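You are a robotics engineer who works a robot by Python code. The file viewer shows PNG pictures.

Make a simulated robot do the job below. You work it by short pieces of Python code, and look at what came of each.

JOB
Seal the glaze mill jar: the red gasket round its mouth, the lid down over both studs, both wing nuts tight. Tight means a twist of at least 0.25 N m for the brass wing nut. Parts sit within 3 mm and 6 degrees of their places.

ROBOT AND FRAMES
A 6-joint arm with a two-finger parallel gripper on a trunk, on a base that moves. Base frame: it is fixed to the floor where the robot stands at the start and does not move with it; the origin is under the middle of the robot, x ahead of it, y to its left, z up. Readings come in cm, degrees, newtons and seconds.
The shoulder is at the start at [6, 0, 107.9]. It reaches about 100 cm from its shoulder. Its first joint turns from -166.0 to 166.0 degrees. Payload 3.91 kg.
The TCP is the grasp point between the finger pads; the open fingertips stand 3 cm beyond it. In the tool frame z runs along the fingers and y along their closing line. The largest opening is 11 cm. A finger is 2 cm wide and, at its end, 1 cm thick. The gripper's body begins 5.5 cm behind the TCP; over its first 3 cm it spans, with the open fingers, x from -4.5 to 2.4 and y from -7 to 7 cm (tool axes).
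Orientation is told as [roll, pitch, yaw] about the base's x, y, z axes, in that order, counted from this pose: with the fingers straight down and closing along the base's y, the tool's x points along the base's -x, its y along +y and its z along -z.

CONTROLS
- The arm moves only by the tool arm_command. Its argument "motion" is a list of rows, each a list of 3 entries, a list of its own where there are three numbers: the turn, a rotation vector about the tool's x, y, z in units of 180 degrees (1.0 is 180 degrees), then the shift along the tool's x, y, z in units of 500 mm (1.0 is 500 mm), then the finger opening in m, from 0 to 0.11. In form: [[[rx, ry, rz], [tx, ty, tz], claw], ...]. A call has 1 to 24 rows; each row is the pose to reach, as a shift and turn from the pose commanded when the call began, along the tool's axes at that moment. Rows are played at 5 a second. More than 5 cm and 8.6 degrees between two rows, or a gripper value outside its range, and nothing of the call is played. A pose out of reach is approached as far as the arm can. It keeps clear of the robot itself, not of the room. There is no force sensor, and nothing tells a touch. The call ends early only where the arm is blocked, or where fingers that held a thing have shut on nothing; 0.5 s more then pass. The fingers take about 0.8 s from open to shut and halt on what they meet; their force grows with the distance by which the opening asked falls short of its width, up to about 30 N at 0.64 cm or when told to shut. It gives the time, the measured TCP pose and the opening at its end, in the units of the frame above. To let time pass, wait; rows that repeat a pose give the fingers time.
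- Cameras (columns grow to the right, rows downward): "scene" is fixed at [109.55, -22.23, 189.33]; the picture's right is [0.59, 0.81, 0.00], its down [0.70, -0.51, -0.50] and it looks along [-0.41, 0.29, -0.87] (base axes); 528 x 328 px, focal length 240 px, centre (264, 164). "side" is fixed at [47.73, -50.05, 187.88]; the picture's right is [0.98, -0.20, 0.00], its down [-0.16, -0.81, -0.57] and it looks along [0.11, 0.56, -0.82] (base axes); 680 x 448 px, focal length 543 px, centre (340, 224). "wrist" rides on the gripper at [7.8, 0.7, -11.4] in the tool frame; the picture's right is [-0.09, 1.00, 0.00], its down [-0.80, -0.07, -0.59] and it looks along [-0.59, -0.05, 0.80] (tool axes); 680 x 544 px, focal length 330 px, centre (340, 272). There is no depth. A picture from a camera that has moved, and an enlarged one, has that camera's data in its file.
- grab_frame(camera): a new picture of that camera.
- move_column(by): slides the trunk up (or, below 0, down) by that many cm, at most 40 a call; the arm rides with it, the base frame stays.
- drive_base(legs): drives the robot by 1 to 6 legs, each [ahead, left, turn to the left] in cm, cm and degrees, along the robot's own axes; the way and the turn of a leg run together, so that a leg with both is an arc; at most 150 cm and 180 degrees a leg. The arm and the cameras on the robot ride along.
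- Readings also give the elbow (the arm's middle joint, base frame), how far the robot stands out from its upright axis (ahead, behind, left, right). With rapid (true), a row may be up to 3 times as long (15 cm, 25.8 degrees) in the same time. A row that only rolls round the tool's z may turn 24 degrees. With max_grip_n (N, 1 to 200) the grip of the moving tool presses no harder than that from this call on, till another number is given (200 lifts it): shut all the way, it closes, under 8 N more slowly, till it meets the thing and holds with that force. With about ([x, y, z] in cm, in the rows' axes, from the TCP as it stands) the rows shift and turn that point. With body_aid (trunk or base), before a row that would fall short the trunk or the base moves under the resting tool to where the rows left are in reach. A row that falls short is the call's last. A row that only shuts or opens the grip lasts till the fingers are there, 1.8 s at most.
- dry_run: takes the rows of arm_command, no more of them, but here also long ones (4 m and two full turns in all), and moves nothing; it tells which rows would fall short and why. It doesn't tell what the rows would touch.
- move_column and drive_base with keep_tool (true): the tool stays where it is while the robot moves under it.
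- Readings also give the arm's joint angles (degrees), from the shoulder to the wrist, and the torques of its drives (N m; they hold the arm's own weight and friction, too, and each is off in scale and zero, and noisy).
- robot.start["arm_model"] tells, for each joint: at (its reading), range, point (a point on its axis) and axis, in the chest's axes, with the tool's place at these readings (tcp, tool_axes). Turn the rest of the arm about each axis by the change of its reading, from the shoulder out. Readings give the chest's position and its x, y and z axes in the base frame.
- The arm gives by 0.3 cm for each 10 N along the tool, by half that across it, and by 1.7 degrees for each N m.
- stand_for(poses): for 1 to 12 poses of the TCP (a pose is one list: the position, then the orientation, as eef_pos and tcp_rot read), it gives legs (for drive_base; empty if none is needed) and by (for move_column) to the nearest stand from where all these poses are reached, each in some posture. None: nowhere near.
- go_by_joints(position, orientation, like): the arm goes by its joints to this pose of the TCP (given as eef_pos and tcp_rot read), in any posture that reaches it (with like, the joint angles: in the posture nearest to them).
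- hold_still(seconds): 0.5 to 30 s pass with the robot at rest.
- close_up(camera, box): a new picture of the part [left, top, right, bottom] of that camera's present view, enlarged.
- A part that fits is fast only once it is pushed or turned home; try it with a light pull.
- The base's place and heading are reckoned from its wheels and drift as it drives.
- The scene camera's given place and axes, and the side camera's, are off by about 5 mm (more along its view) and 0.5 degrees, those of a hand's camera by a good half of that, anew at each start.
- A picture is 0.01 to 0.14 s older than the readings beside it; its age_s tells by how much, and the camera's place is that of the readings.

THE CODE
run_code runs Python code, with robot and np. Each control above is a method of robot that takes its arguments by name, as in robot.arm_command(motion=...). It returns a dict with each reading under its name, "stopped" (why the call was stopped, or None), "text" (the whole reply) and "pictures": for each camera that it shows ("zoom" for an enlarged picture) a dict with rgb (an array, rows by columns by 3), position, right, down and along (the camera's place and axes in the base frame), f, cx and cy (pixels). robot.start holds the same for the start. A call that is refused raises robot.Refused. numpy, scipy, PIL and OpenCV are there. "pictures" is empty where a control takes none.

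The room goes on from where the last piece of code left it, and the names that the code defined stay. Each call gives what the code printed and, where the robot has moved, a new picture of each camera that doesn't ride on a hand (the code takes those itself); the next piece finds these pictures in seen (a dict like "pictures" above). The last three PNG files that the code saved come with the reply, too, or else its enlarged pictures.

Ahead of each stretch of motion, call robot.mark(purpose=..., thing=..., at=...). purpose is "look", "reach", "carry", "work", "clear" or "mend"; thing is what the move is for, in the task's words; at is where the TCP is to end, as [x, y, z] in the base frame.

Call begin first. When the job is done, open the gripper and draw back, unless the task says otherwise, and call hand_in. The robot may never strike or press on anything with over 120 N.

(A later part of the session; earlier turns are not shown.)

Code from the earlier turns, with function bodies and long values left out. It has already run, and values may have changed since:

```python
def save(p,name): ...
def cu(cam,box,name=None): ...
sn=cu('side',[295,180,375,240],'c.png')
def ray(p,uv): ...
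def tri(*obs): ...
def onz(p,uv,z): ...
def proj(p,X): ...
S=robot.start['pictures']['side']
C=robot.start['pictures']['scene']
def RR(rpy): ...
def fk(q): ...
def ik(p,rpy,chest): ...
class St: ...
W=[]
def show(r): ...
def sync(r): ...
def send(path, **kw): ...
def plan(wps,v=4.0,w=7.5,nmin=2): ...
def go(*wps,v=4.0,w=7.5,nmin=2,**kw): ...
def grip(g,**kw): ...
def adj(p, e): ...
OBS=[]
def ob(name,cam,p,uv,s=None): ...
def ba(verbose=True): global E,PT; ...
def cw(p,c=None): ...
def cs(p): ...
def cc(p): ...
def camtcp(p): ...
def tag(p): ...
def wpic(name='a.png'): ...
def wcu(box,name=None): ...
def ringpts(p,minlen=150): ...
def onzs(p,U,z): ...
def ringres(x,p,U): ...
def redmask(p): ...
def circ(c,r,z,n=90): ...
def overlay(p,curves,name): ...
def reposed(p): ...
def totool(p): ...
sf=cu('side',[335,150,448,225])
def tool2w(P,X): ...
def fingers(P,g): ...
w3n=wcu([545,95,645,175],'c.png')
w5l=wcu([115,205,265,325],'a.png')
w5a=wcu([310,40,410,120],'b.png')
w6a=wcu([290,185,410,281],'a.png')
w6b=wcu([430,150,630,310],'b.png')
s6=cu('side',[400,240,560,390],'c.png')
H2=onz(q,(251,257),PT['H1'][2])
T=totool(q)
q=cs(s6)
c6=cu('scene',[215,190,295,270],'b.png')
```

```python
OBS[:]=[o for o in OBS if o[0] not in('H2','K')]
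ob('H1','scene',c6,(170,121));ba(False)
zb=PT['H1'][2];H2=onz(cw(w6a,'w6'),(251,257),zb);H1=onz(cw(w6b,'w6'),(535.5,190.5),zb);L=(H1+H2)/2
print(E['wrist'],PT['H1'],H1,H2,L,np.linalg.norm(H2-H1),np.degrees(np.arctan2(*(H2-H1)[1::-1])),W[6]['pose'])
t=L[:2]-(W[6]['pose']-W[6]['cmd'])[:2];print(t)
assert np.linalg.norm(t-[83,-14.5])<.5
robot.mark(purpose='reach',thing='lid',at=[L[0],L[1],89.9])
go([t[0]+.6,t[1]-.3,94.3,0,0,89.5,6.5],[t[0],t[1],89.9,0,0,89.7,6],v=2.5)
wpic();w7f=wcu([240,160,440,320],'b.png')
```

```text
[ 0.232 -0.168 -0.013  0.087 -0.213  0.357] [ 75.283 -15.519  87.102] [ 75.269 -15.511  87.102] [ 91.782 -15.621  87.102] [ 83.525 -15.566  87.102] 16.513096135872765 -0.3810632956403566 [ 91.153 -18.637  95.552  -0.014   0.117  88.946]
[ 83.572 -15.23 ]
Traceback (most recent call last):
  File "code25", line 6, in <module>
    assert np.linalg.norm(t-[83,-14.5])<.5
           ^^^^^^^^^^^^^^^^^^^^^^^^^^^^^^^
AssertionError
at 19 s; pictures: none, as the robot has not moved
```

```python
ba()
OB_=list(OBS);OBS[:]=[o for o in OBS if o[0]!='H1'];ba(False);print(E['wrist'],PT['h1'])
a,b,c=(cs(s6),(223.5,338.5)),(cc(c6),(170,121)),(cw(w6b,'w6'),(535.5,190.5))
print(tri(a,b),tri(a,c),tri(b,c))
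for z in (85.9,87.1): print([onz(*k,z) for k in(a,b,c)])
s6l=cu('side',[422,305,535,385],'a.png');w6l=wcu([300,90,630,354],'b.png');reposed(w6l);
```

```text
side [ 0.31  -0.603  0.356 -0.414  0.213  0.263]
scene [ 0.014  0.13  -0.025  0.005 -0.079  0.486]
wrist [ 0.232 -0.168 -0.013  0.087 -0.213  0.357]
w0 [ 0.011 -0.009  0.006  0.03   0.022 -0.004]
w1 [-0.015  0.015 -0.003 -0.023 -0.027 -0.002]
w3 [-0.052 -0.021 -0.024  0.027  0.02  -0.007]
w5 [ 0.029  0.001 -0.005 -0.004 -0.028  0.037]
w6 [-0.027 -0.001  0.017 -0.009 -0.063 -0.006]
A [ 74.867   8.48  101.418]
Ab [74.841  8.413 94.172]
B [ 81.076  -7.911 101.535]
Bb [81.09  -7.905 94.278]
H1 [ 75.283 -15.519  87.102]
d1 [72.795 23.64  84.365]
d2 [74.927 18.068 84.425]
d3 [78.093 29.625 83.153]
d4 [72.921 20.259 83.026]
d5 [92.753  9.437 83.475]
d6 [73.797 -8.312 82.662]
e1 [77.526 25.132 84.268]
h1 [ 82.008 -18.316  86.301]
h2 [ 99.459 -18.73   86.344]
knob [ 90.727 -18.455  89.298]
n1 [59.421 25.489 84.455]
n2 [86.762 26.076 84.303]
big res [('H1', 'scene', array([-3.6, -5.4]))] fing [-0.46  -0.152  0.601  1.211 -0.463 -0.334  0.57   0.821]
[ 0.144 -0.188  0.226 -0.025  0.157  0.396] [ 82.429 -18.433  85.769]
(array([ 75.937, -15.424,  85.341]), array([0.166, 0.166])) (array([ 75.396, -15.752,  87.303]), array([0.171, 0.171])) (array([ 76.739, -16.057,  88.598]), array([0.416, 0.416]))
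[array([ 75.727, -15.454,  85.9  ]), array([ 76.196, -15.611,  85.9  ]), array([ 74.307, -14.776,  85.9  ])]
[array([ 75.401, -15.86 ,  87.1  ]), array([ 76.584, -15.691,  87.1  ]), array([ 75.226, -15.447,  87.1  ])]
at 19 s; pictures: a.png, b.png
```

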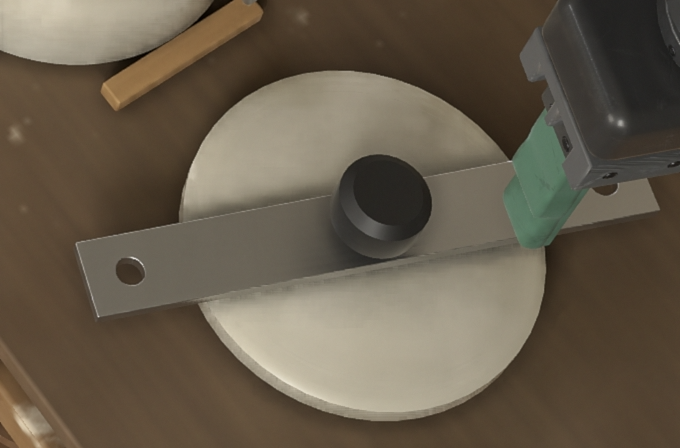

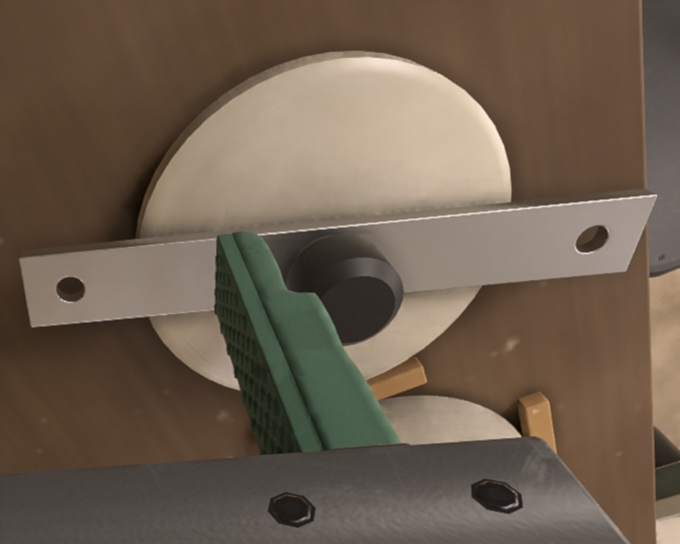

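```python
print([p['age_s'] for p in (c6,s6,w6b)])
robot.mark(purpose='look',thing='lid',at=[91.2,-18.7,95.5])
show(robot.hold_still(seconds=1))
wpic('a.png');s7=cu('side',[400,240,560,390],'b.png');c7=cu('scene',[215,190,295,270],'c.png')
```

```text
[0.12, 0.105, 0.039]
t 20.1 pos [91.16, -18.75, 95.63] rot [0.2, 0.0, 88.7] gap 6.47 stopped None
  q [10.4, 59.1, 0.0, 52.9, 0.0, 68.0, -99.2] tau [-0.13, -33.51, 0.22, -10.78, -0.73, -0.04, -0.31] chest [21.76, -0.32, 107.92]
W 7 cmd [ 91.2 -18.3  95.5   0.    0.   89. ] camtcp [ 91.033 -18.696  95.364] [ 0.176  0.103 88.755]
at 20 s; pictures: scene, side, a.png, b.png, c.png
```

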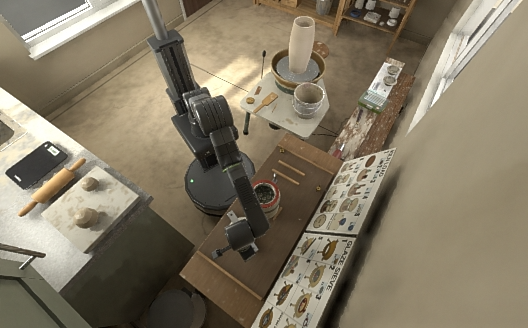

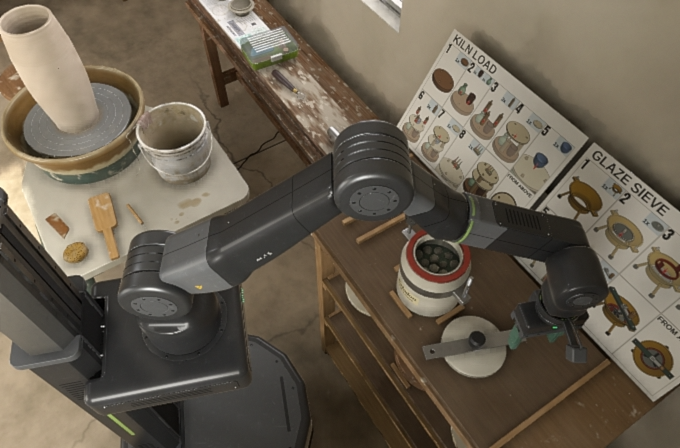

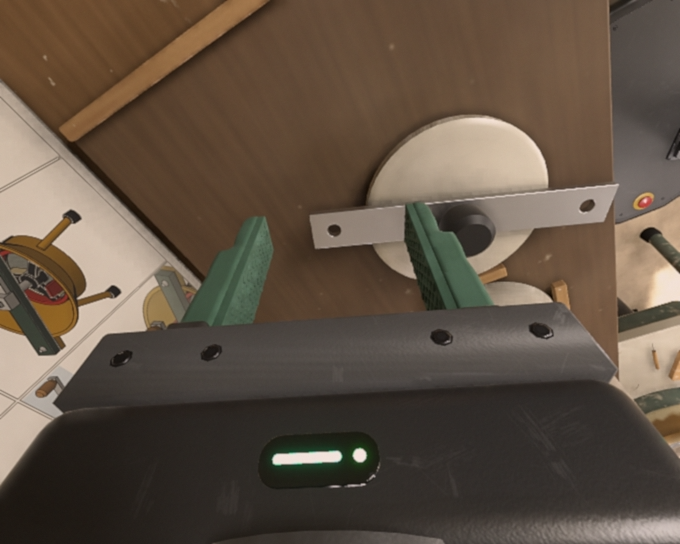

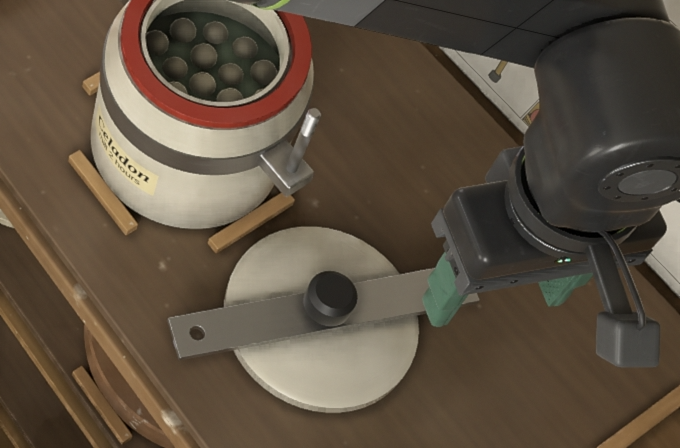

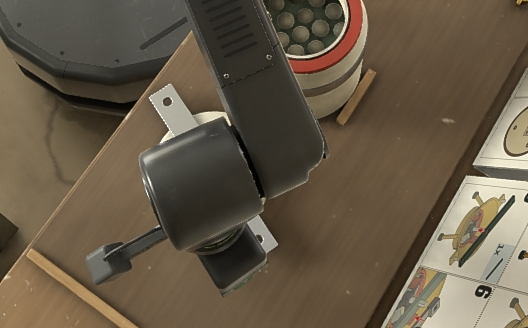

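```python
ob('H1','w6',w6b,(535.5,190.5),1.5);ob('H1','side',s7,(197.5,332.5));ob('H1','scene',c7,(167,101.5))
ob('H2','w6',w6a,(251,257),2);ob('H2','scene',c7,(258.5,238.5));ba()
H1,H2=PT['H1'],PT['H2'];L=(H1+H2)/2
print(L,np.linalg.norm(H2-H1),np.degrees(np.arctan2(*(H2-H1)[1::-1])),W[6]['pose'])
t=L[:2]-(W[6]['pose']-W[6]['cmd'])[:2];print(t)
assert np.linalg.norm(t-[83,-14.5])<.5
robot.mark(purpose='reach',thing='lid',at=[L[0],L[1],89.9])
go([t[0]+.6,t[1]-.3,94.3,0,0,89.5,6.5],[t[0],t[1],89.9,0,0,89.7,6],v=2.5)
wpic();w8f=wcu([240,160,440,320],'b.png')
```

```text
side [ 0.297 -0.119 -0.02  -0.281  0.295  0.033]
scene [-0.117  0.117 -0.399 -0.211  0.01  -0.04 ]
wrist [ 0.135 -0.191  0.249 -0.04   0.195  0.395]
w0 [-0.008 -0.022 -0.007  0.032 -0.011  0.01 ]
w1 [ 0.005  0.009  0.001 -0.014  0.005  0.004]
w3 [-0.023 -0.001 -0.009  0.006  0.017 -0.003]
w5 [ 0.033  0.011  0.016 -0.028  0.001  0.017]
w6 [ 0.003 -0.    -0.002  0.001  0.007  0.   ]
A [ 75.081   8.437 101.103]
Ab [75.099  8.381 93.814]
B [ 81.397  -8.011 101.161]
Bb [81.47  -7.96  93.783]
H1 [ 74.222 -14.714  85.799]
H2 [ 91.767 -14.779  85.72 ]
d1 [73.032 23.692 84.03 ]
d2 [75.187 18.107 84.076]
d3 [78.352 29.733 82.822]
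d4 [73.157 20.317 82.713]
d5 [93.205  9.545 83.034]
d6 [73.972 -8.62  83.107]
e1 [77.758 25.213 83.994]
h1 [ 82.473 -18.44   85.725]
h2 [100.095 -18.732  85.709]
knob [ 91.246 -18.544  88.787]
n1 [59.571 25.453 84.082]
n2 [87.017 26.199 84.069]
big res [] fing [ 0.068 -0.055  0.029  0.633  0.045 -0.249 -0.001  0.335]
[ 82.995 -14.746  85.76 ] 17.545860578083346 -0.21205023116901422 [ 91.153 -18.637  95.552  -0.014   0.117  88.946]
[ 83.041 -14.41 ]
t 22.1 pos [82.93, -14.61, 89.94] rot [0.3, -0.1, 89.5] gap 6.0 stopped None
  q [8.0, 54.3, 0.0, 74.5, 0.0, 51.3, -97.7] tau [0.01, -30.38, 0.19, -8.8, -0.64, 0.0, -0.33] chest [21.73, -0.31, 107.92]
W 8 cmd [ 83.041 -14.41   89.9     0.      0.     89.7  ] camtcp [ 82.956 -14.742  89.842] [ 0.219  0.038 89.563]
at 22 s; pictures: scene, side, a.png, b.png
```

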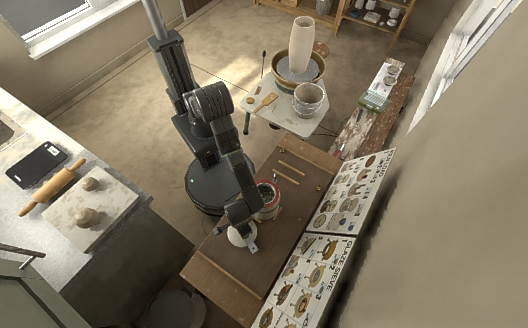

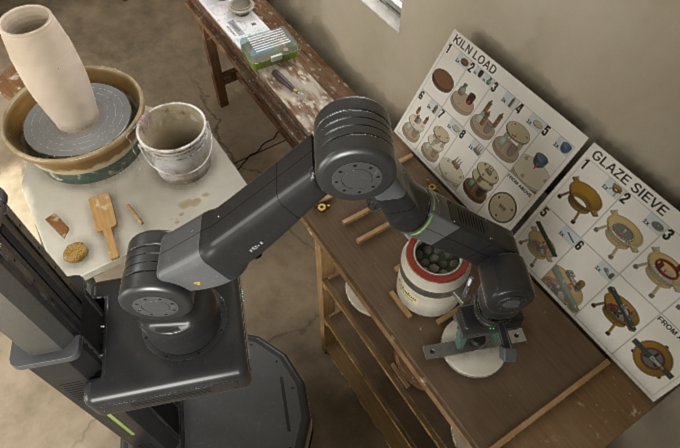

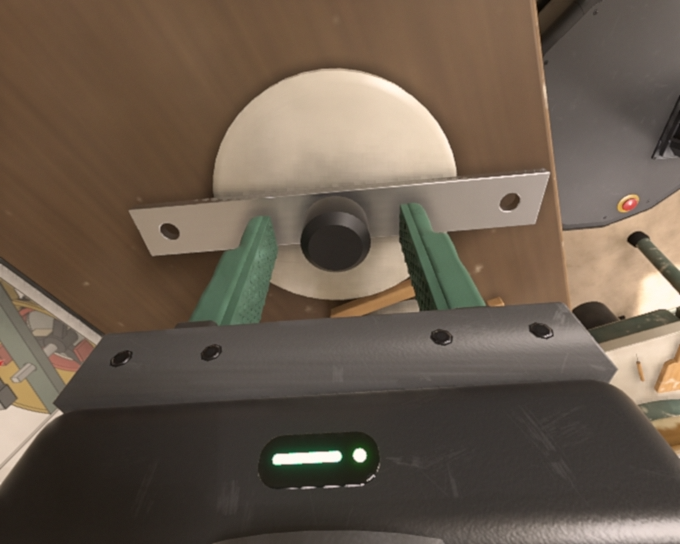

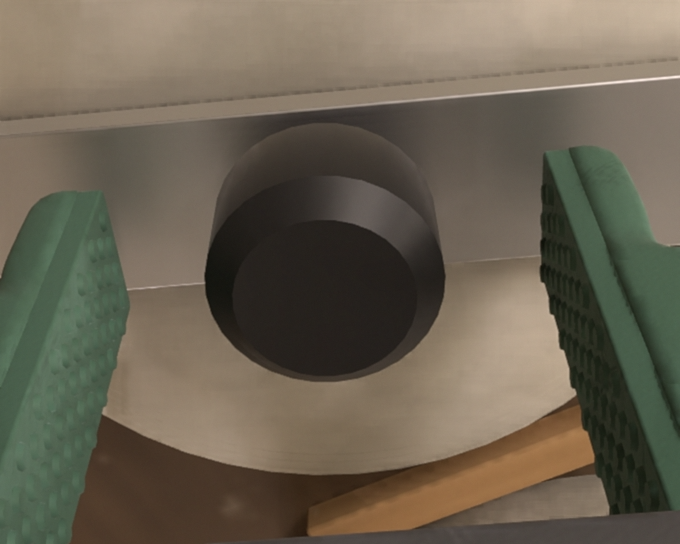

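```python
w8a=wcu([115,190,215,270]);w8b=wcu([460,160,560,240])
r=grip(0)
assert 2.8<r['finger_gap']<3.7
robot.mark(purpose='carry',thing='lid',at=[78.25,0.2,103])
go([83.5,-17.5,93.5,0,0,89.7,0],[83.8,-18.3,103,0,0,89.7,0],[83,-15,111,0,0,80,0],[78.4,-0.2,111,0,0,26,0],[78.2,0.5,107,0,0,20.8,0],v=3.5,w=7)
wpic();w9a=wcu([115,180,235,276],'b.png');w9b=wcu([445,150,565,246],'c.png')
```

```text
t 23.1 pos [82.96, -14.59, 89.98] rot [0.3, -0.1, 89.5] gap 3.16 stopped None
  q [8.0, 54.3, 0.0, 74.4, 0.0, 51.4, -97.7] tau [-0.42, -30.43, 0.24, -8.86, -0.57, -0.13, -0.35] chest [21.73, -0.32, 107.92]
t 27.9 pos [78.37, 0.17, 106.99] rot [0.0, 0.2, 20.7] gap 3.16 stopped None
  q [-7.9, 33.1, 0.0, 80.4, -0.1, 66.5, -12.8] tau [-0.12, -27.37, 0.29, -13.22, -1.01, 0.04, -0.34] chest [21.62, -0.21, 107.82]
W 9 cmd [ 78.2   0.5 107.    0.    0.   20.8] camtcp [ 78.292   0.135 106.97 ] [ 0.056  0.138 20.783]
at 28 s; pictures: scene, side, a.png, b.png, c.png
```

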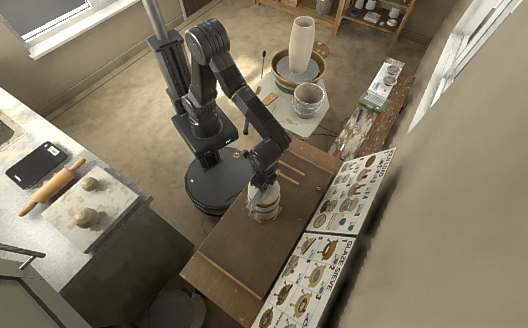

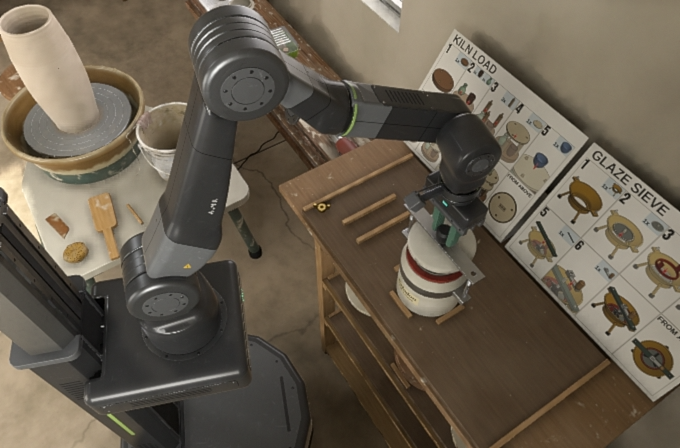

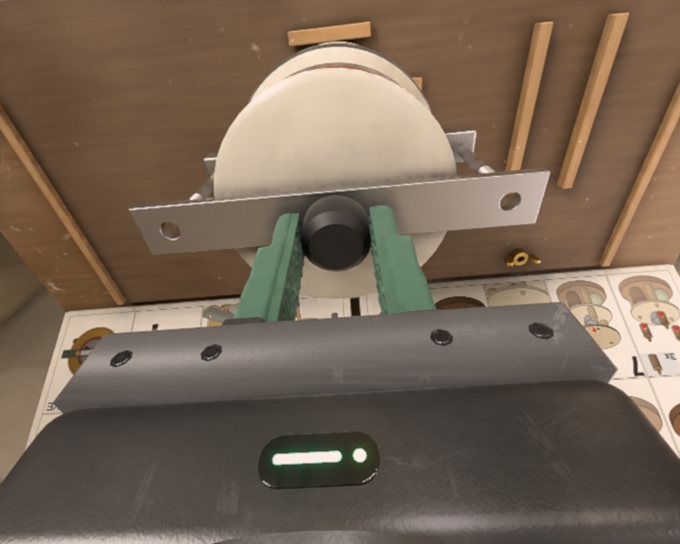

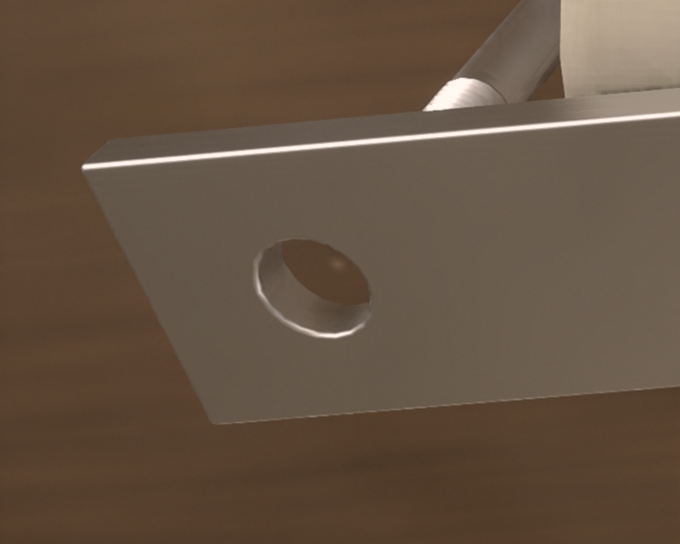

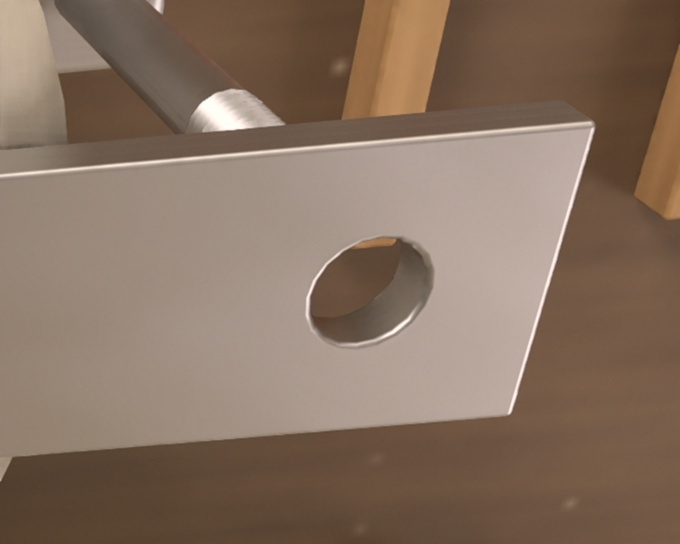

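```python
OFF=np.array([0.05,-.3,.03,0,.15,0])
for p in (W[9],w9a,w9b): reposed(p)
qa,qb=cw(w9a),cw(w9b)
for z in (102.7,102.8,102.9):
    a,b=onz(qa,(313,287),z),onz(qb,(370,292),z);print(a,b,np.linalg.norm(a-b))
print(PT['B'],PT['A'])
def stud(c): return np.concatenate([circ(c,.4,z,24) for z in(93.8,96,98.7,100.9)])
overlay(qa,[stud(PT['B'])],'a.png');overlay(qb,[stud(PT['A'])],'b.png')
s9=cu('side',[385,200,505,310],'c.png')
```

```text
[ 81.393  -8.082 102.7  ] [ 75.178   8.402 102.7  ] 17.616560516746535
[ 81.324  -8.041 102.8  ] [ 75.15    8.336 102.8  ] 17.502059417113653
[ 81.255  -8.    102.9  ] [ 75.121   8.27  102.9  ] 17.387558317480746
[ 81.397  -8.011 101.161] [ 75.081   8.437 101.103]
at 28 s; pictures: a.png, b.png, c.png
```

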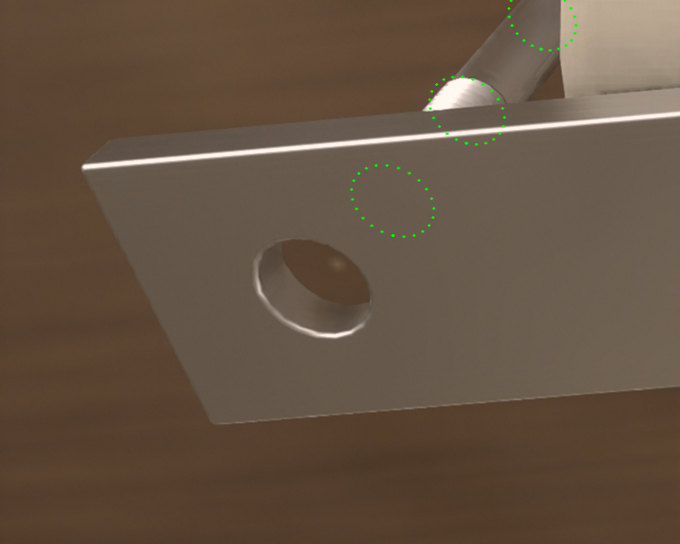

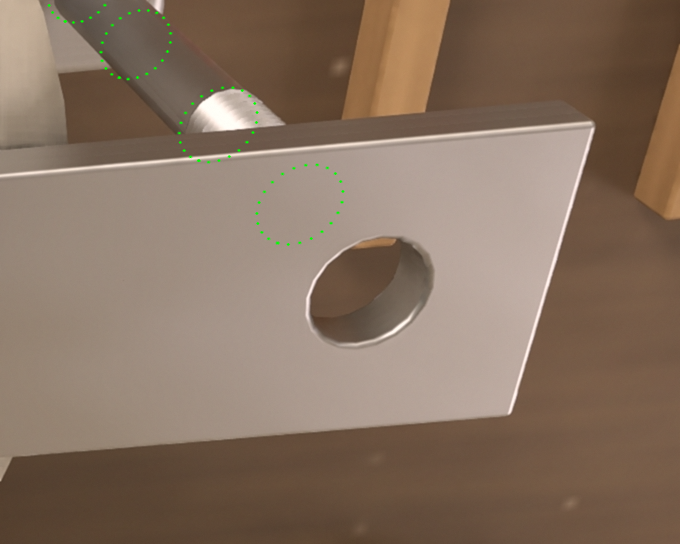

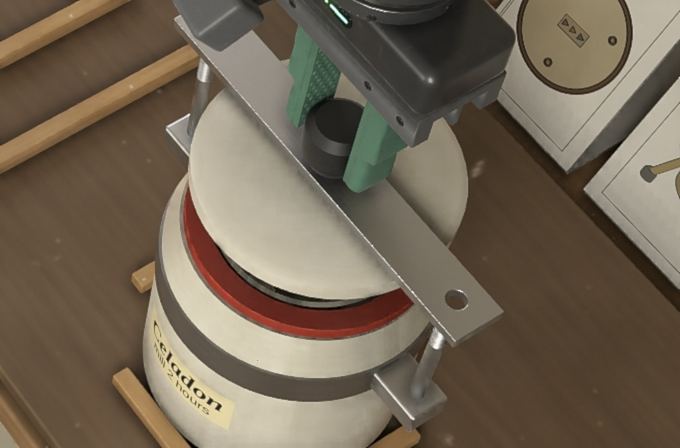

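```python
robot.mark(purpose='carry',thing='lid',at=[78.25,0.25,103.1])
r=send([[78.17,.58,z,0,0,21.1,0] for z in(106.5,106.05,105.6,105.15,104.7)])
if r['eef_pos'][2]<105.0 and r['joint torques'][1]<-24:
    r=send([[78.17,.58,z,0,0,21.1,0] for z in(104.2,103.7,103.3,103.05)])
wpic();w10b=wcu([445,150,565,246],'b.png');s10=cu('side',[385,200,505,310],'c.png');w10a=wcu([115,180,235,276])
```

```text
t 29.1 pos [78.32, 0.29, 104.57] rot [-0.1, 0.1, 20.8] gap 3.16 stopped None
  q [-8.0, 34.7, 0.0, 82.3, -0.1, 62.9, -12.8] tau [0.8, -27.05, 0.21, -12.64, -0.91, 0.4, -0.28] chest [21.64, -0.2, 107.82]
t 30.1 pos [78.17, 0.24, 103.82] rot [0.2, 0.1, 20.7] gap 3.16 stopped None
  q [-8.0, 35.6, 0.0, 82.6, 0.2, 61.8, -12.9] tau [-0.04, -16.41, 0.4, -6.01, -0.31, -0.31, -0.35] chest [21.41, -0.1, 107.8]
W 10 cmd [ 78.17   0.58 103.05   0.     0.    21.1 ] camtcp [ 78.257   0.29  103.794] [ 0.074  0.113 20.704]
at 30 s; pictures: scene, side, a.png, b.png, c.png
```

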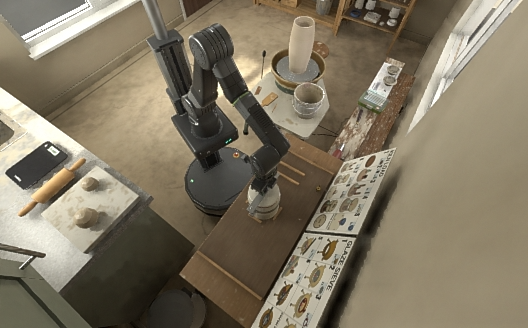

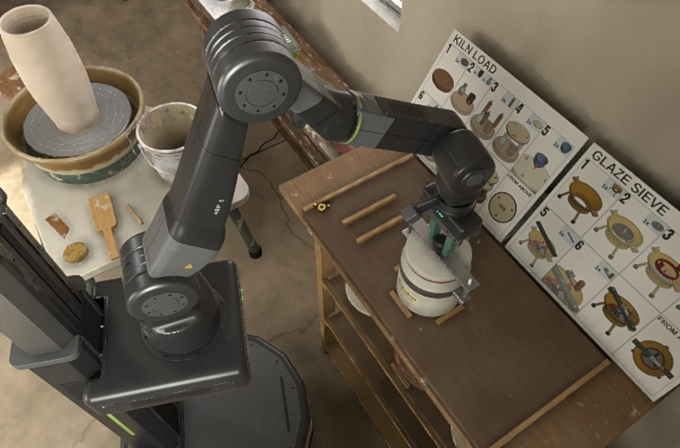

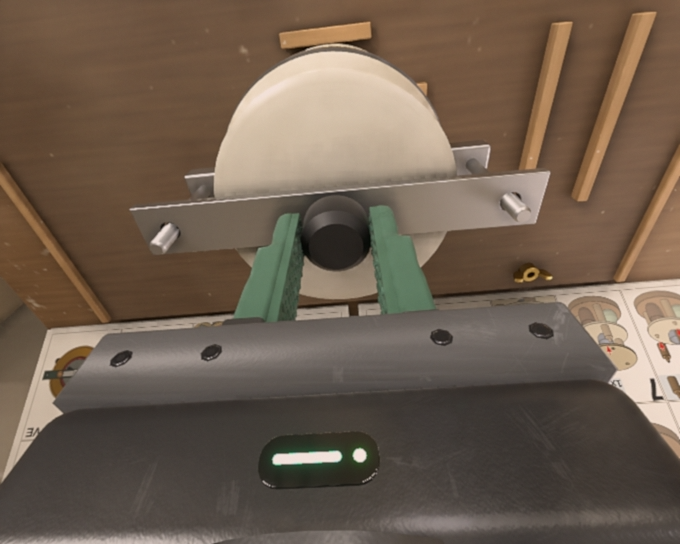

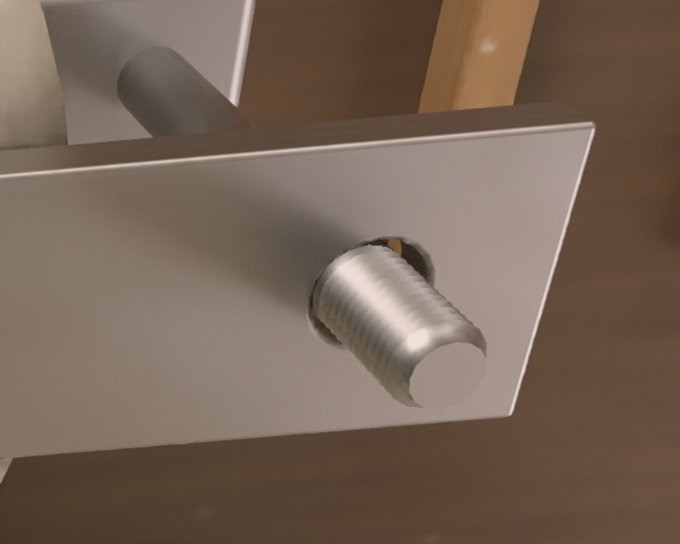

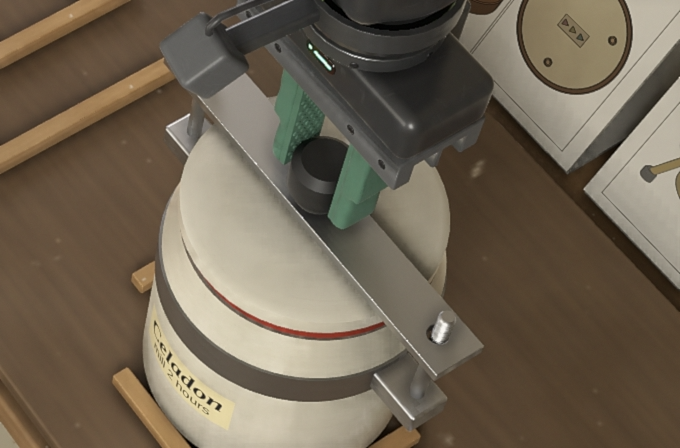

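```python
s10z=cu('side',[400,250,480,303],'a.png');c10=cu('scene',[244,192,284,222],'b.png');w10n=wcu([495,245,570,305],'c.png')
for p in (W[10],w10a,w10b,w10n): p['cmd']=np.array([78.17,.58,103.78,0,0,20.75]);reposed(p)
ob('A','w10',w10b,(447,375),2);ob('n2','w10',W[10],(531.5,274));ba(False);print(E['wrist'],PT['A'],PT['B'],PT['n1'],PT['n2'])
a,b=onz(cs(sn),(182,180),84.8),onz(cs(sn),(303,190),84.8);print('nut1',a,b,np.degrees(np.arctan2(*(b-a)[1::-1])))
q=cw(w3n,'w3');a,b=onz(q,(178,417),84.75),onz(q,(523,188),84.75);print('nut2',a,b,np.degrees(np.arctan2(*(b-a)[1::-1])),np.linalg.norm(a-b))
```

```text
[ 0.15  -0.184  0.247 -0.023  0.159  0.349] [ 75.094   8.44  101.116] [ 81.416  -8.009 101.173] [59.559 25.445 84.096] [86.994 26.198 84.087]
nut1 [57.765 26.151 84.8  ] [61.446 25.006 84.8  ] -17.268534187920853
nut2 [87.8   24.299 84.75 ] [86.29  28.094 84.75 ] 111.69421241190022 4.084050631390512
at 30 s; pictures: a.png, b.png, c.png
```

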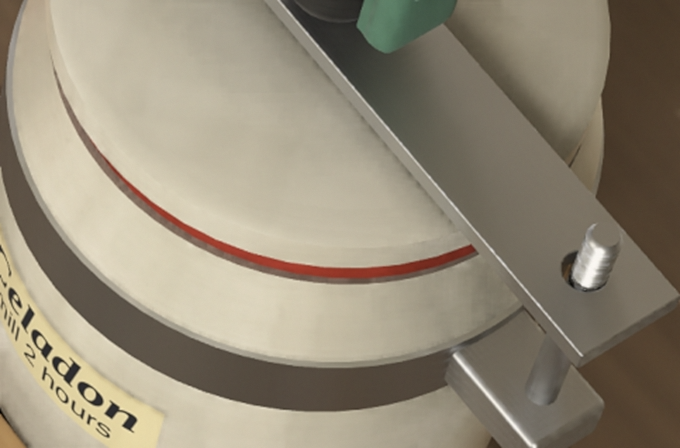

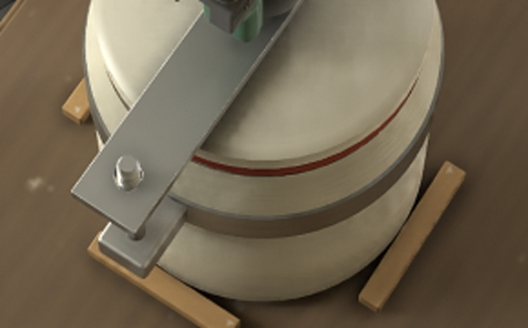

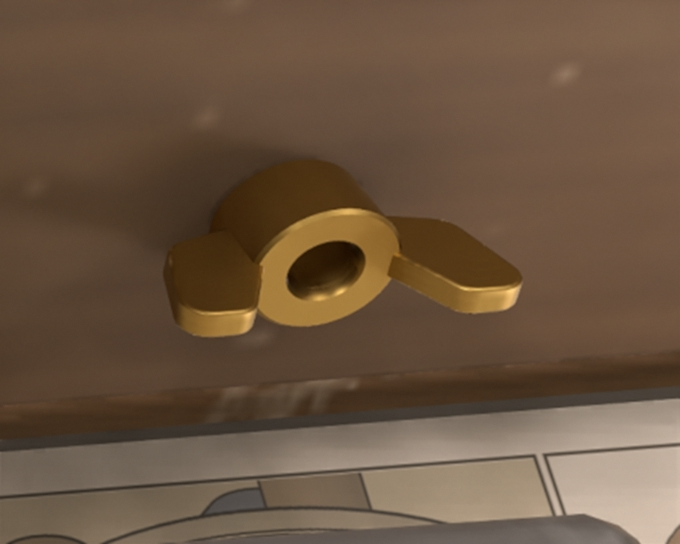

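```python
q=cw(w10n,'w10');nn=np.array([np.cos(np.radians(21.3)),np.sin(np.radians(21.3)),0])
dist=[(onz(q,uv,82.85)-PT['n2'])@nn for uv in[(340,385),(340,412)]];print('mat edge, poster foot',dist)
robot.mark(purpose='clear',thing='lid',at=[78.25,.3,108.5])
send([[78.17,.58,103.7,0,0,20.9,0],[78.17,.58,103.8,0,0,20.9,4.6]])
robot.mark(purpose='reach',thing='brass wing nut',at=[87,26.2,86.4])
go([78.17,.58,108,0,0,20.9,4.6],[80,8,109,0,0,48,4.2],[86.3,25,101,0,0,106,3.6],[86.95,26.5,90.5,0,0,111.7,3.4],w=8.2)
wpic();w11=wcu([270,140,410,252],'b.png');s11=cu('side',[385,120,505,220],'c.png')
```

```text
mat edge, poster foot [np.float64(3.1438391535228596), np.float64(3.6444521543978134)]
t 31.0 pos [78.16, 0.24, 103.84] rot [0.2, 0.2, 20.7] gap 4.56 stopped None
  q [-8.0, 35.5, 0.0, 82.6, 0.2, 61.9, -12.9] tau [-0.26, -22.78, 0.3, -10.13, -0.72, 0.05, -0.31] chest [21.5, -0.09, 107.94]
t 34.6 pos [87.03, 26.38, 90.59] rot [0.3, -0.2, 111.5] gap 3.56 stopped None
  q [-29.8, 61.7, 0.0, 56.6, 0.3, 61.9, -82.0] tau [0.32, -34.44, 0.19, -9.65, -0.67, -0.14, -0.32] chest [21.76, 0.04, 107.91]
W 11 cmd [ 86.95  26.5   90.5    0.     0.   111.7 ] camtcp [87.109 26.346 90.445] [  0.249  -0.143 111.404]
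at 35 s; pictures: scene, side, a.png, b.png, c.png
```

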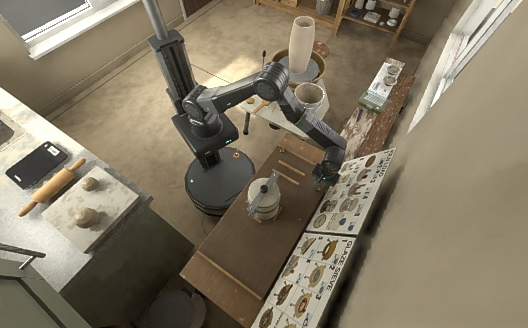

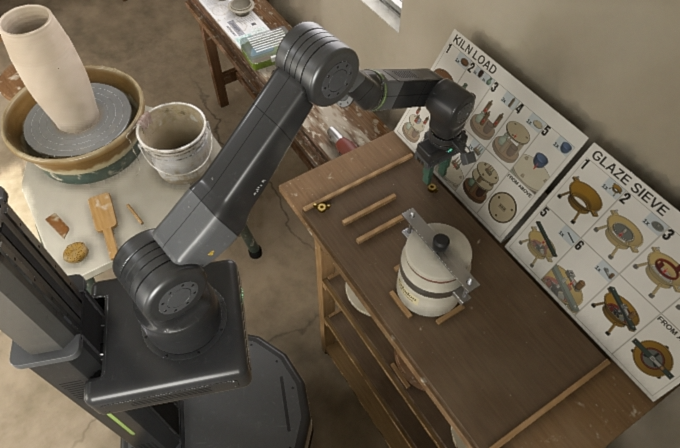

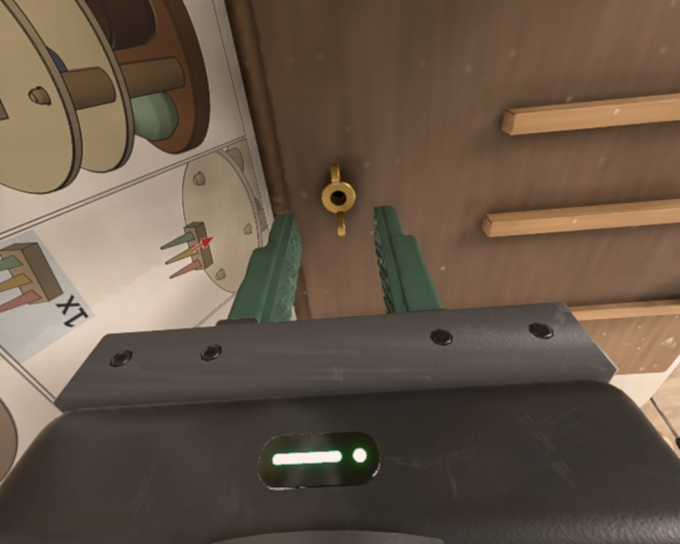

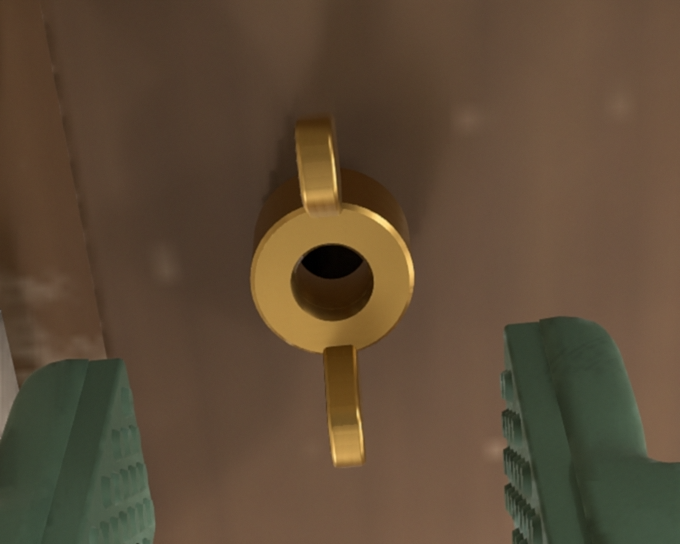

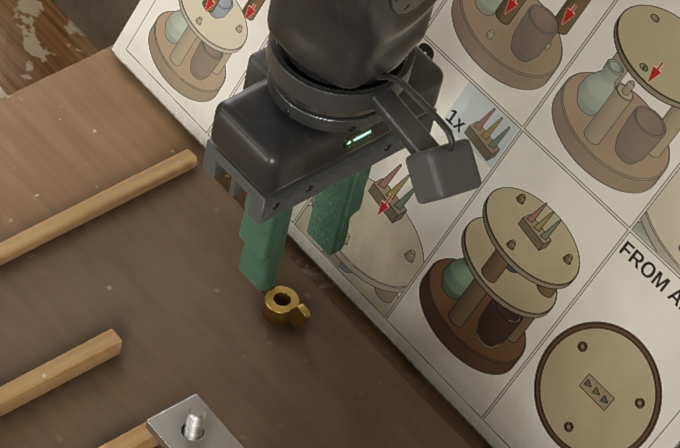

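```python
OFF=np.array([0.08,-.2,.03,.2,-.1,-.2])
for p in (W[11],w11): reposed(p)
ob('n2','w11',w11,(332.5,282.5),1.5);ba()
X,e=tri((cw(W[11],'w11'),(213,238)),(cs(s11),(381,214)));print('arrow',X,e,(X-PT['n2'])@nn)
X,e=tri((cs(S),(589,136)),(cc(C),(361,233)));print('top',X,e,(X-PT['n2'])@nn)
q=cw(w11,'w11');N=onz(q,(332.5,282.5),PT['n2'][2]);print(N,W[11]['pose'])
a,b=onz(q,(313,119),84.75),onz(q,(349,465),84.75);print(np.degrees(np.arctan2(*(b-a)[1::-1])))
print('dia',np.linalg.norm(onz(q,(251,280),84.1)-onz(q,(415,280),84.1)),np.linalg.norm(onz(q,(291,282),84.1)-onz(q,(374,282),84.1)))
overlay(q,[circ(N,.9,N[2]),circ(N,.9,N[2]-1.2),circ(N,.45,N[2])],'a.png')
overlay(cw(w10n,'w10'),[circ(N,.9,N[2]),circ(N,.9,N[2]-1.2),circ(N,.45,N[2])],'b.png')
```

```text
side [ 0.358 -0.121 -0.175 -0.273  0.242  0.006]
scene [-0.031  0.156 -0.52  -0.166 -0.053 -0.092]
wrist [ 0.141 -0.181  0.197 -0.009  0.187  0.347]
w0 [-0.007 -0.022 -0.005  0.034 -0.009  0.011]
w1 [ 0.003  0.007 -0.    -0.011  0.001  0.004]
w10 [ 0.009 -0.021 -0.009  0.014 -0.007 -0.002]
w11 [-0.005 -0.003 -0.001  0.004 -0.006 -0.001]
w3 [-0.023  0.009 -0.006  0.004  0.028 -0.007]
w5 [ 0.035  0.021  0.02  -0.035  0.012  0.015]
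w6 [ 0.003  0.004 -0.    -0.007  0.005  0.005]
A [ 75.064   8.444 101.15 ]
Ab [75.073  8.384 93.86 ]
B [ 81.398  -8.013 101.194]
Bb [81.464 -7.964 93.816]
H1 [ 74.207 -14.738  85.818]
H2 [ 91.769 -14.773  85.707]
d1 [72.986 23.694 84.096]
d2 [75.147 18.112 84.133]
d3 [78.29  29.732 82.898]
d4 [73.114 20.321 82.777]
d5 [93.183  9.564 83.065]
d6 [73.953 -8.635 83.117]
e1 [77.711 25.215 84.047]
h1 [ 82.474 -18.452  85.752]
h2 [100.113 -18.723  85.721]
knob [ 91.256 -18.548  88.811]
n1 [59.506 25.437 84.158]
n2 [86.943 26.207 84.145]
big res [] fing [ 0.107  0.045  0.098  0.752  0.086 -0.166  0.067  0.435]
arrow [92.914 28.812 86.918] [0.074 0.074] 6.509394401403735
top [112.892  15.354 108.033] [0.387 0.387] 20.234775665472622
[86.942 26.207 84.145] [ 87.048  26.328  90.524   0.234  -0.132 111.478]
111.54346202703726
dia 1.9148738382814847 0.9698774427482398
at 35 s; pictures: a.png, b.png
```

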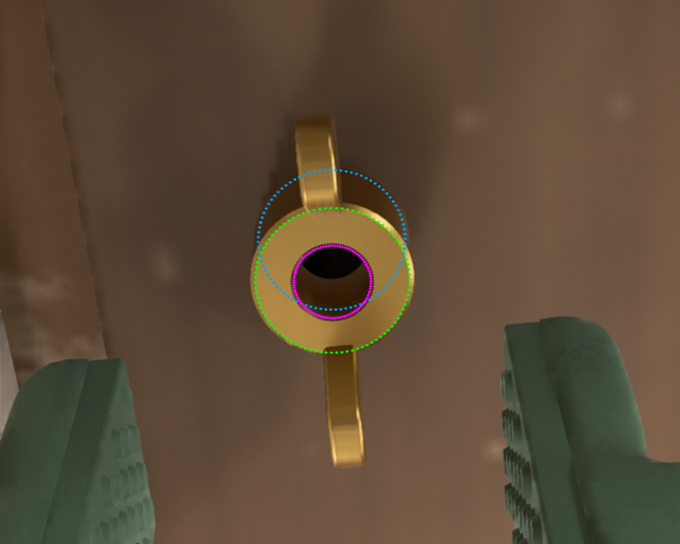

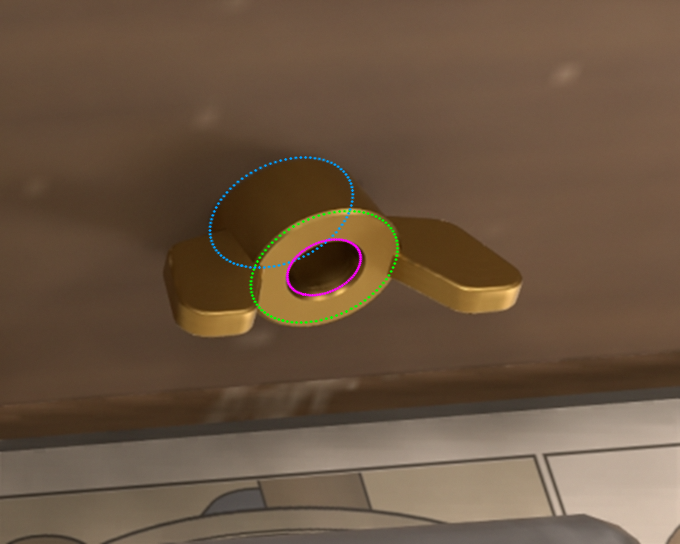

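```python
robot.mark(purpose='reach',thing='brass wing nut',at=[86.95,26.2,86.45])
go([86.86,26.35,86.42,0,0,111.7,2.9],v=1.8)
wpic();w12=wcu([280,180,400,276],'b.png')
for p in (W[12],w12): reposed(p)
T=totool(cw(w12));zt=W[12]['pose'][2]-84.15;print(zt)
overlay(T,[circ([0,0],.94,zt),circ([0,0],.47,zt)],'c.png')
```

```text
t 36.0 pos [86.84, 26.33, 86.52] rot [0.2, -0.5, 111.5] gap 2.83 stopped None
  q [-29.7, 64.9, 0.0, 57.3, 0.5, 57.6, -82.2] tau [-0.07, -33.8, 0.18, -9.61, -0.72, 0.08, -0.33] chest [21.76, 0.04, 107.91]
W 12 cmd [ 86.86  26.35  86.42   0.     0.   111.7 ] camtcp [86.89  26.087 86.428] [  0.107  -0.281 111.512]
2.310770444467593
at 36 s; pictures: scene, side, a.png, b.png, c.png
```

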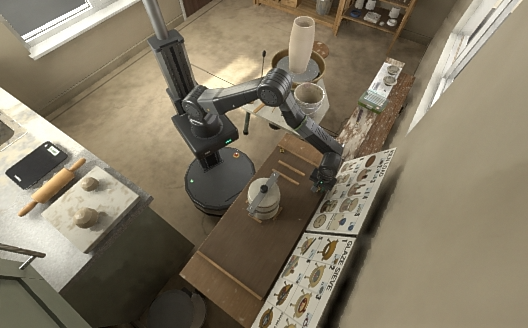

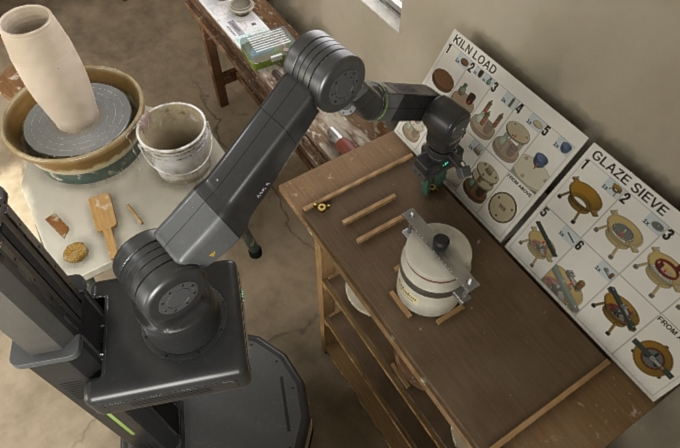

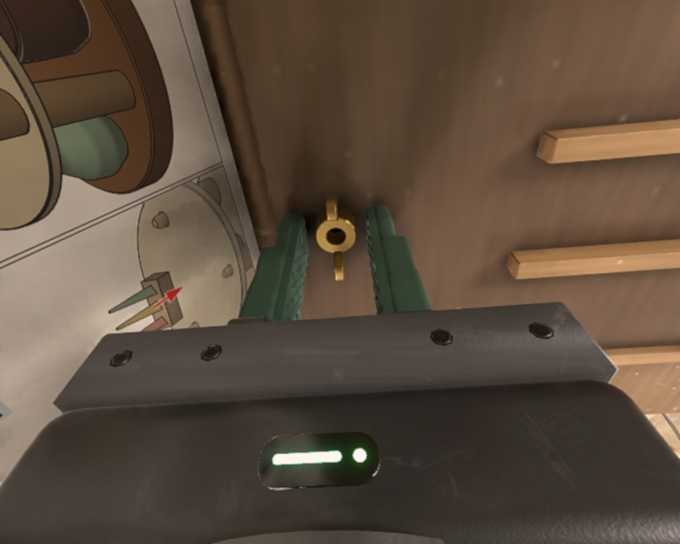

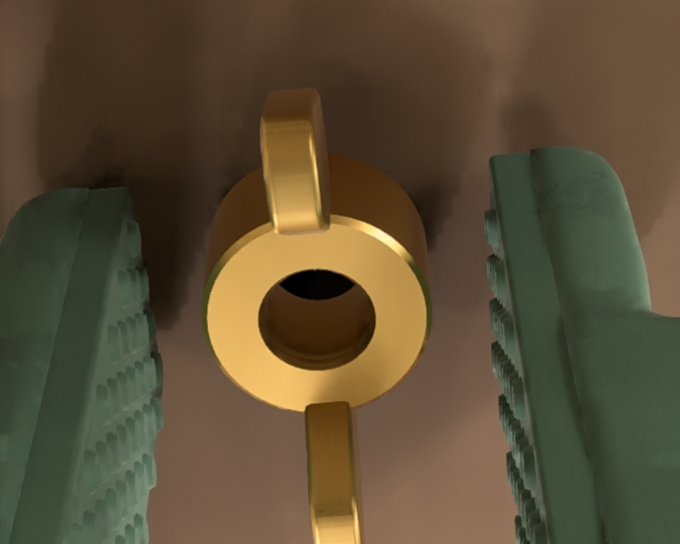

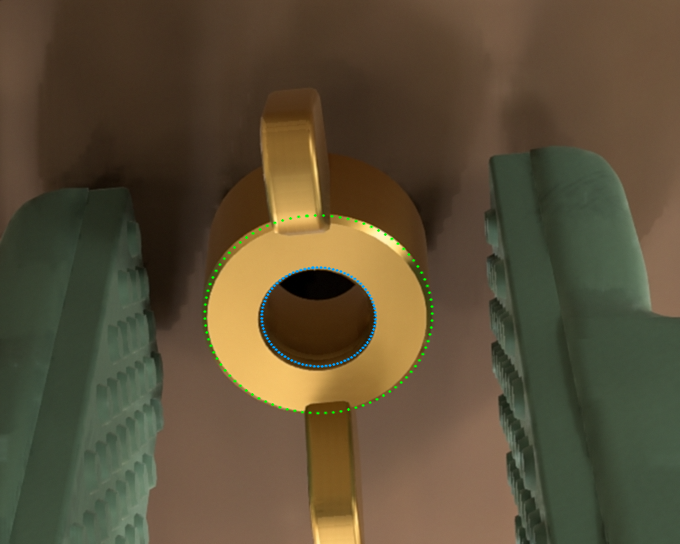

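```python
r=grip(0)
assert 1.5<r['finger_gap']<2.2
robot.mark(purpose='carry',thing='brass wing nut',at=[75.07,8.44,104.6])
go([86.3,26,95,0,0,111.7,0],[80,16,108,0,0,150,0],[75.05,8.7,107.6,0,0,180,0],w=8.2)
wpic();w13=wcu([270,140,410,252],'b.png');s13=cu('side',[370,165,470,245],'c.png')
```

```text
t 36.6 pos [86.96, 26.38, 86.47] rot [-0.1, -0.1, 111.5] gap 1.79 stopped None
  q [-29.8, 64.9, 0.0, 57.4, 0.1, 57.6, -81.9] tau [-0.01, -33.75, 0.21, -9.41, -0.62, 0.13, -0.33] chest [21.76, 0.04, 107.91]
t 39.6 pos [75.0, 8.3, 107.71] rot [-0.2, -0.4, 179.8] gap 1.79 stopped None
  q [-17.8, 30.0, 0.0, 84.2, 0.3, 66.0, -162.2] tau [-0.38, -20.8, 0.23, -11.11, -0.81, 0.06, -0.3] chest [21.53, -0.09, 107.96]
W 13 cmd [ 75.05   8.7  107.6    0.     0.   180.  ] camtcp [ 75.159   8.266 107.586] [ -0.239  -0.316 179.862]
at 40 s; pictures: scene, side, a.png, b.png, c.png
```

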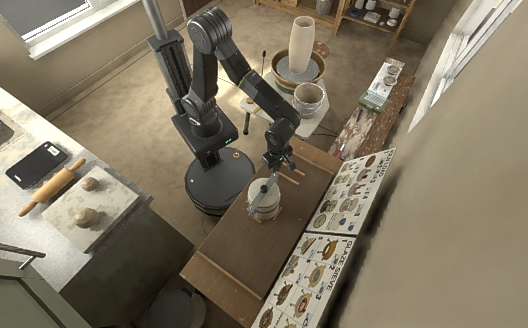

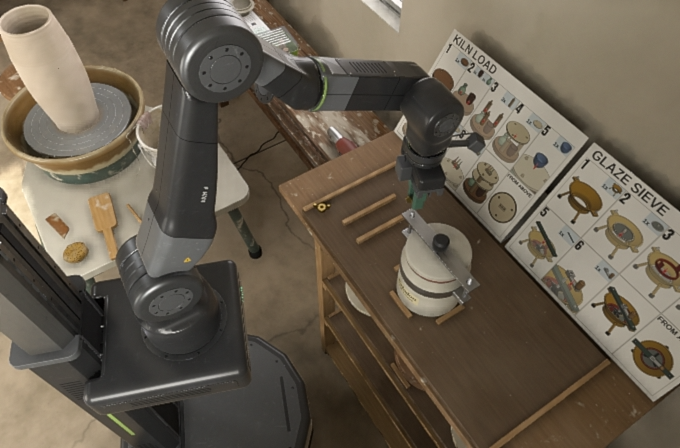

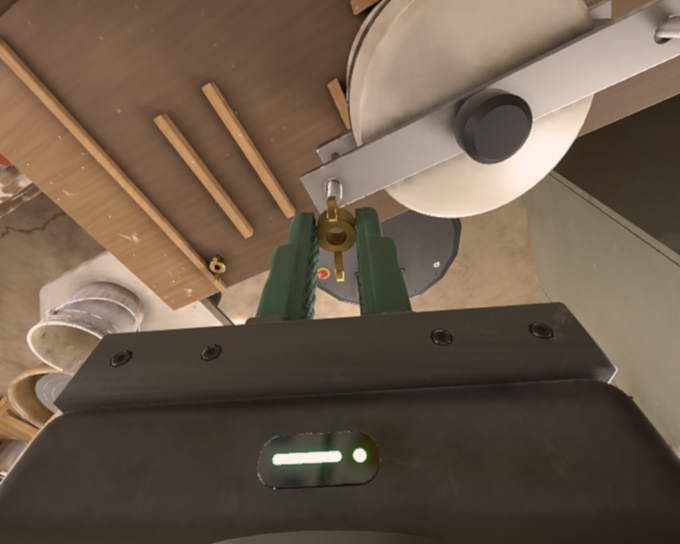

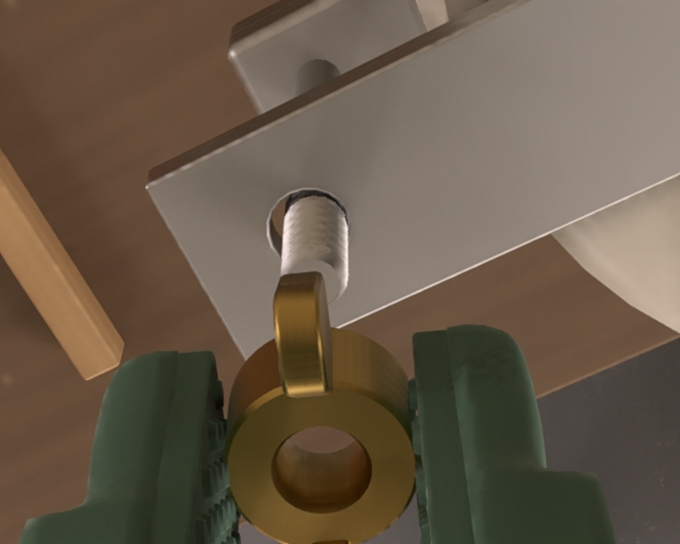

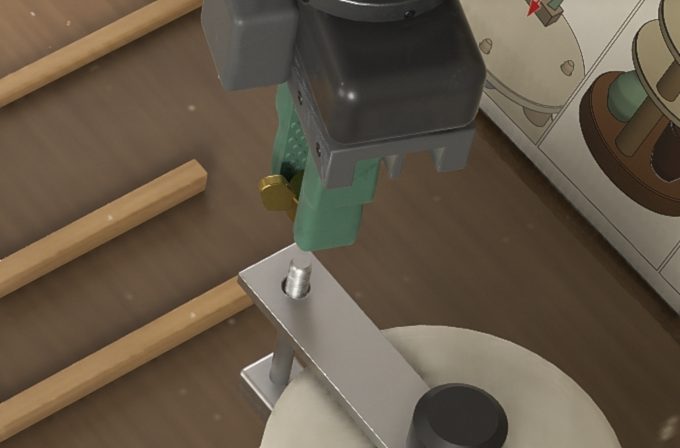

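```python
w13z=wcu([295,170,375,258]);w13n=wcu([180,235,260,299],'c.png')
OFF=np.array([0.04,-.35,.04,-.2,-.3,-.15])
for p in (W[13],w13,w13z,w13n): reposed(p)
q=cw(w13);print('pose',W[13]['pose'],'stud',onz(q,(315,281),PT['A'][2]),PT['A'],'nut in tool',onz(totool(q),(321.5,469),2.31))
print('knob',onz(cw(W[13]),(501,130),102.6),(PT['A']+PT['B'])/2)
A_=onz(q,(315,281),PT['A'][2])
overlay(cw(w13z),[np.r_[circ(A_,.28,A_[2],24),circ(A_,.4,A_[2]-.2,24),circ(A_,.4,99.55,24)]],'a.png');save(w13z,'b.png')
```

```text
pose [ 75.085   8.32  107.643  -0.209  -0.326 179.841] stud [ 75.12    8.427 101.15 ] [ 75.064   8.444 101.15 ] nut in tool [-0.025 -0.004  2.31 ]
knob [ 78.364   0.352 102.6  ] [ 78.231   0.215 101.172]
at 40 s; pictures: c.png, a.png, b.png
```

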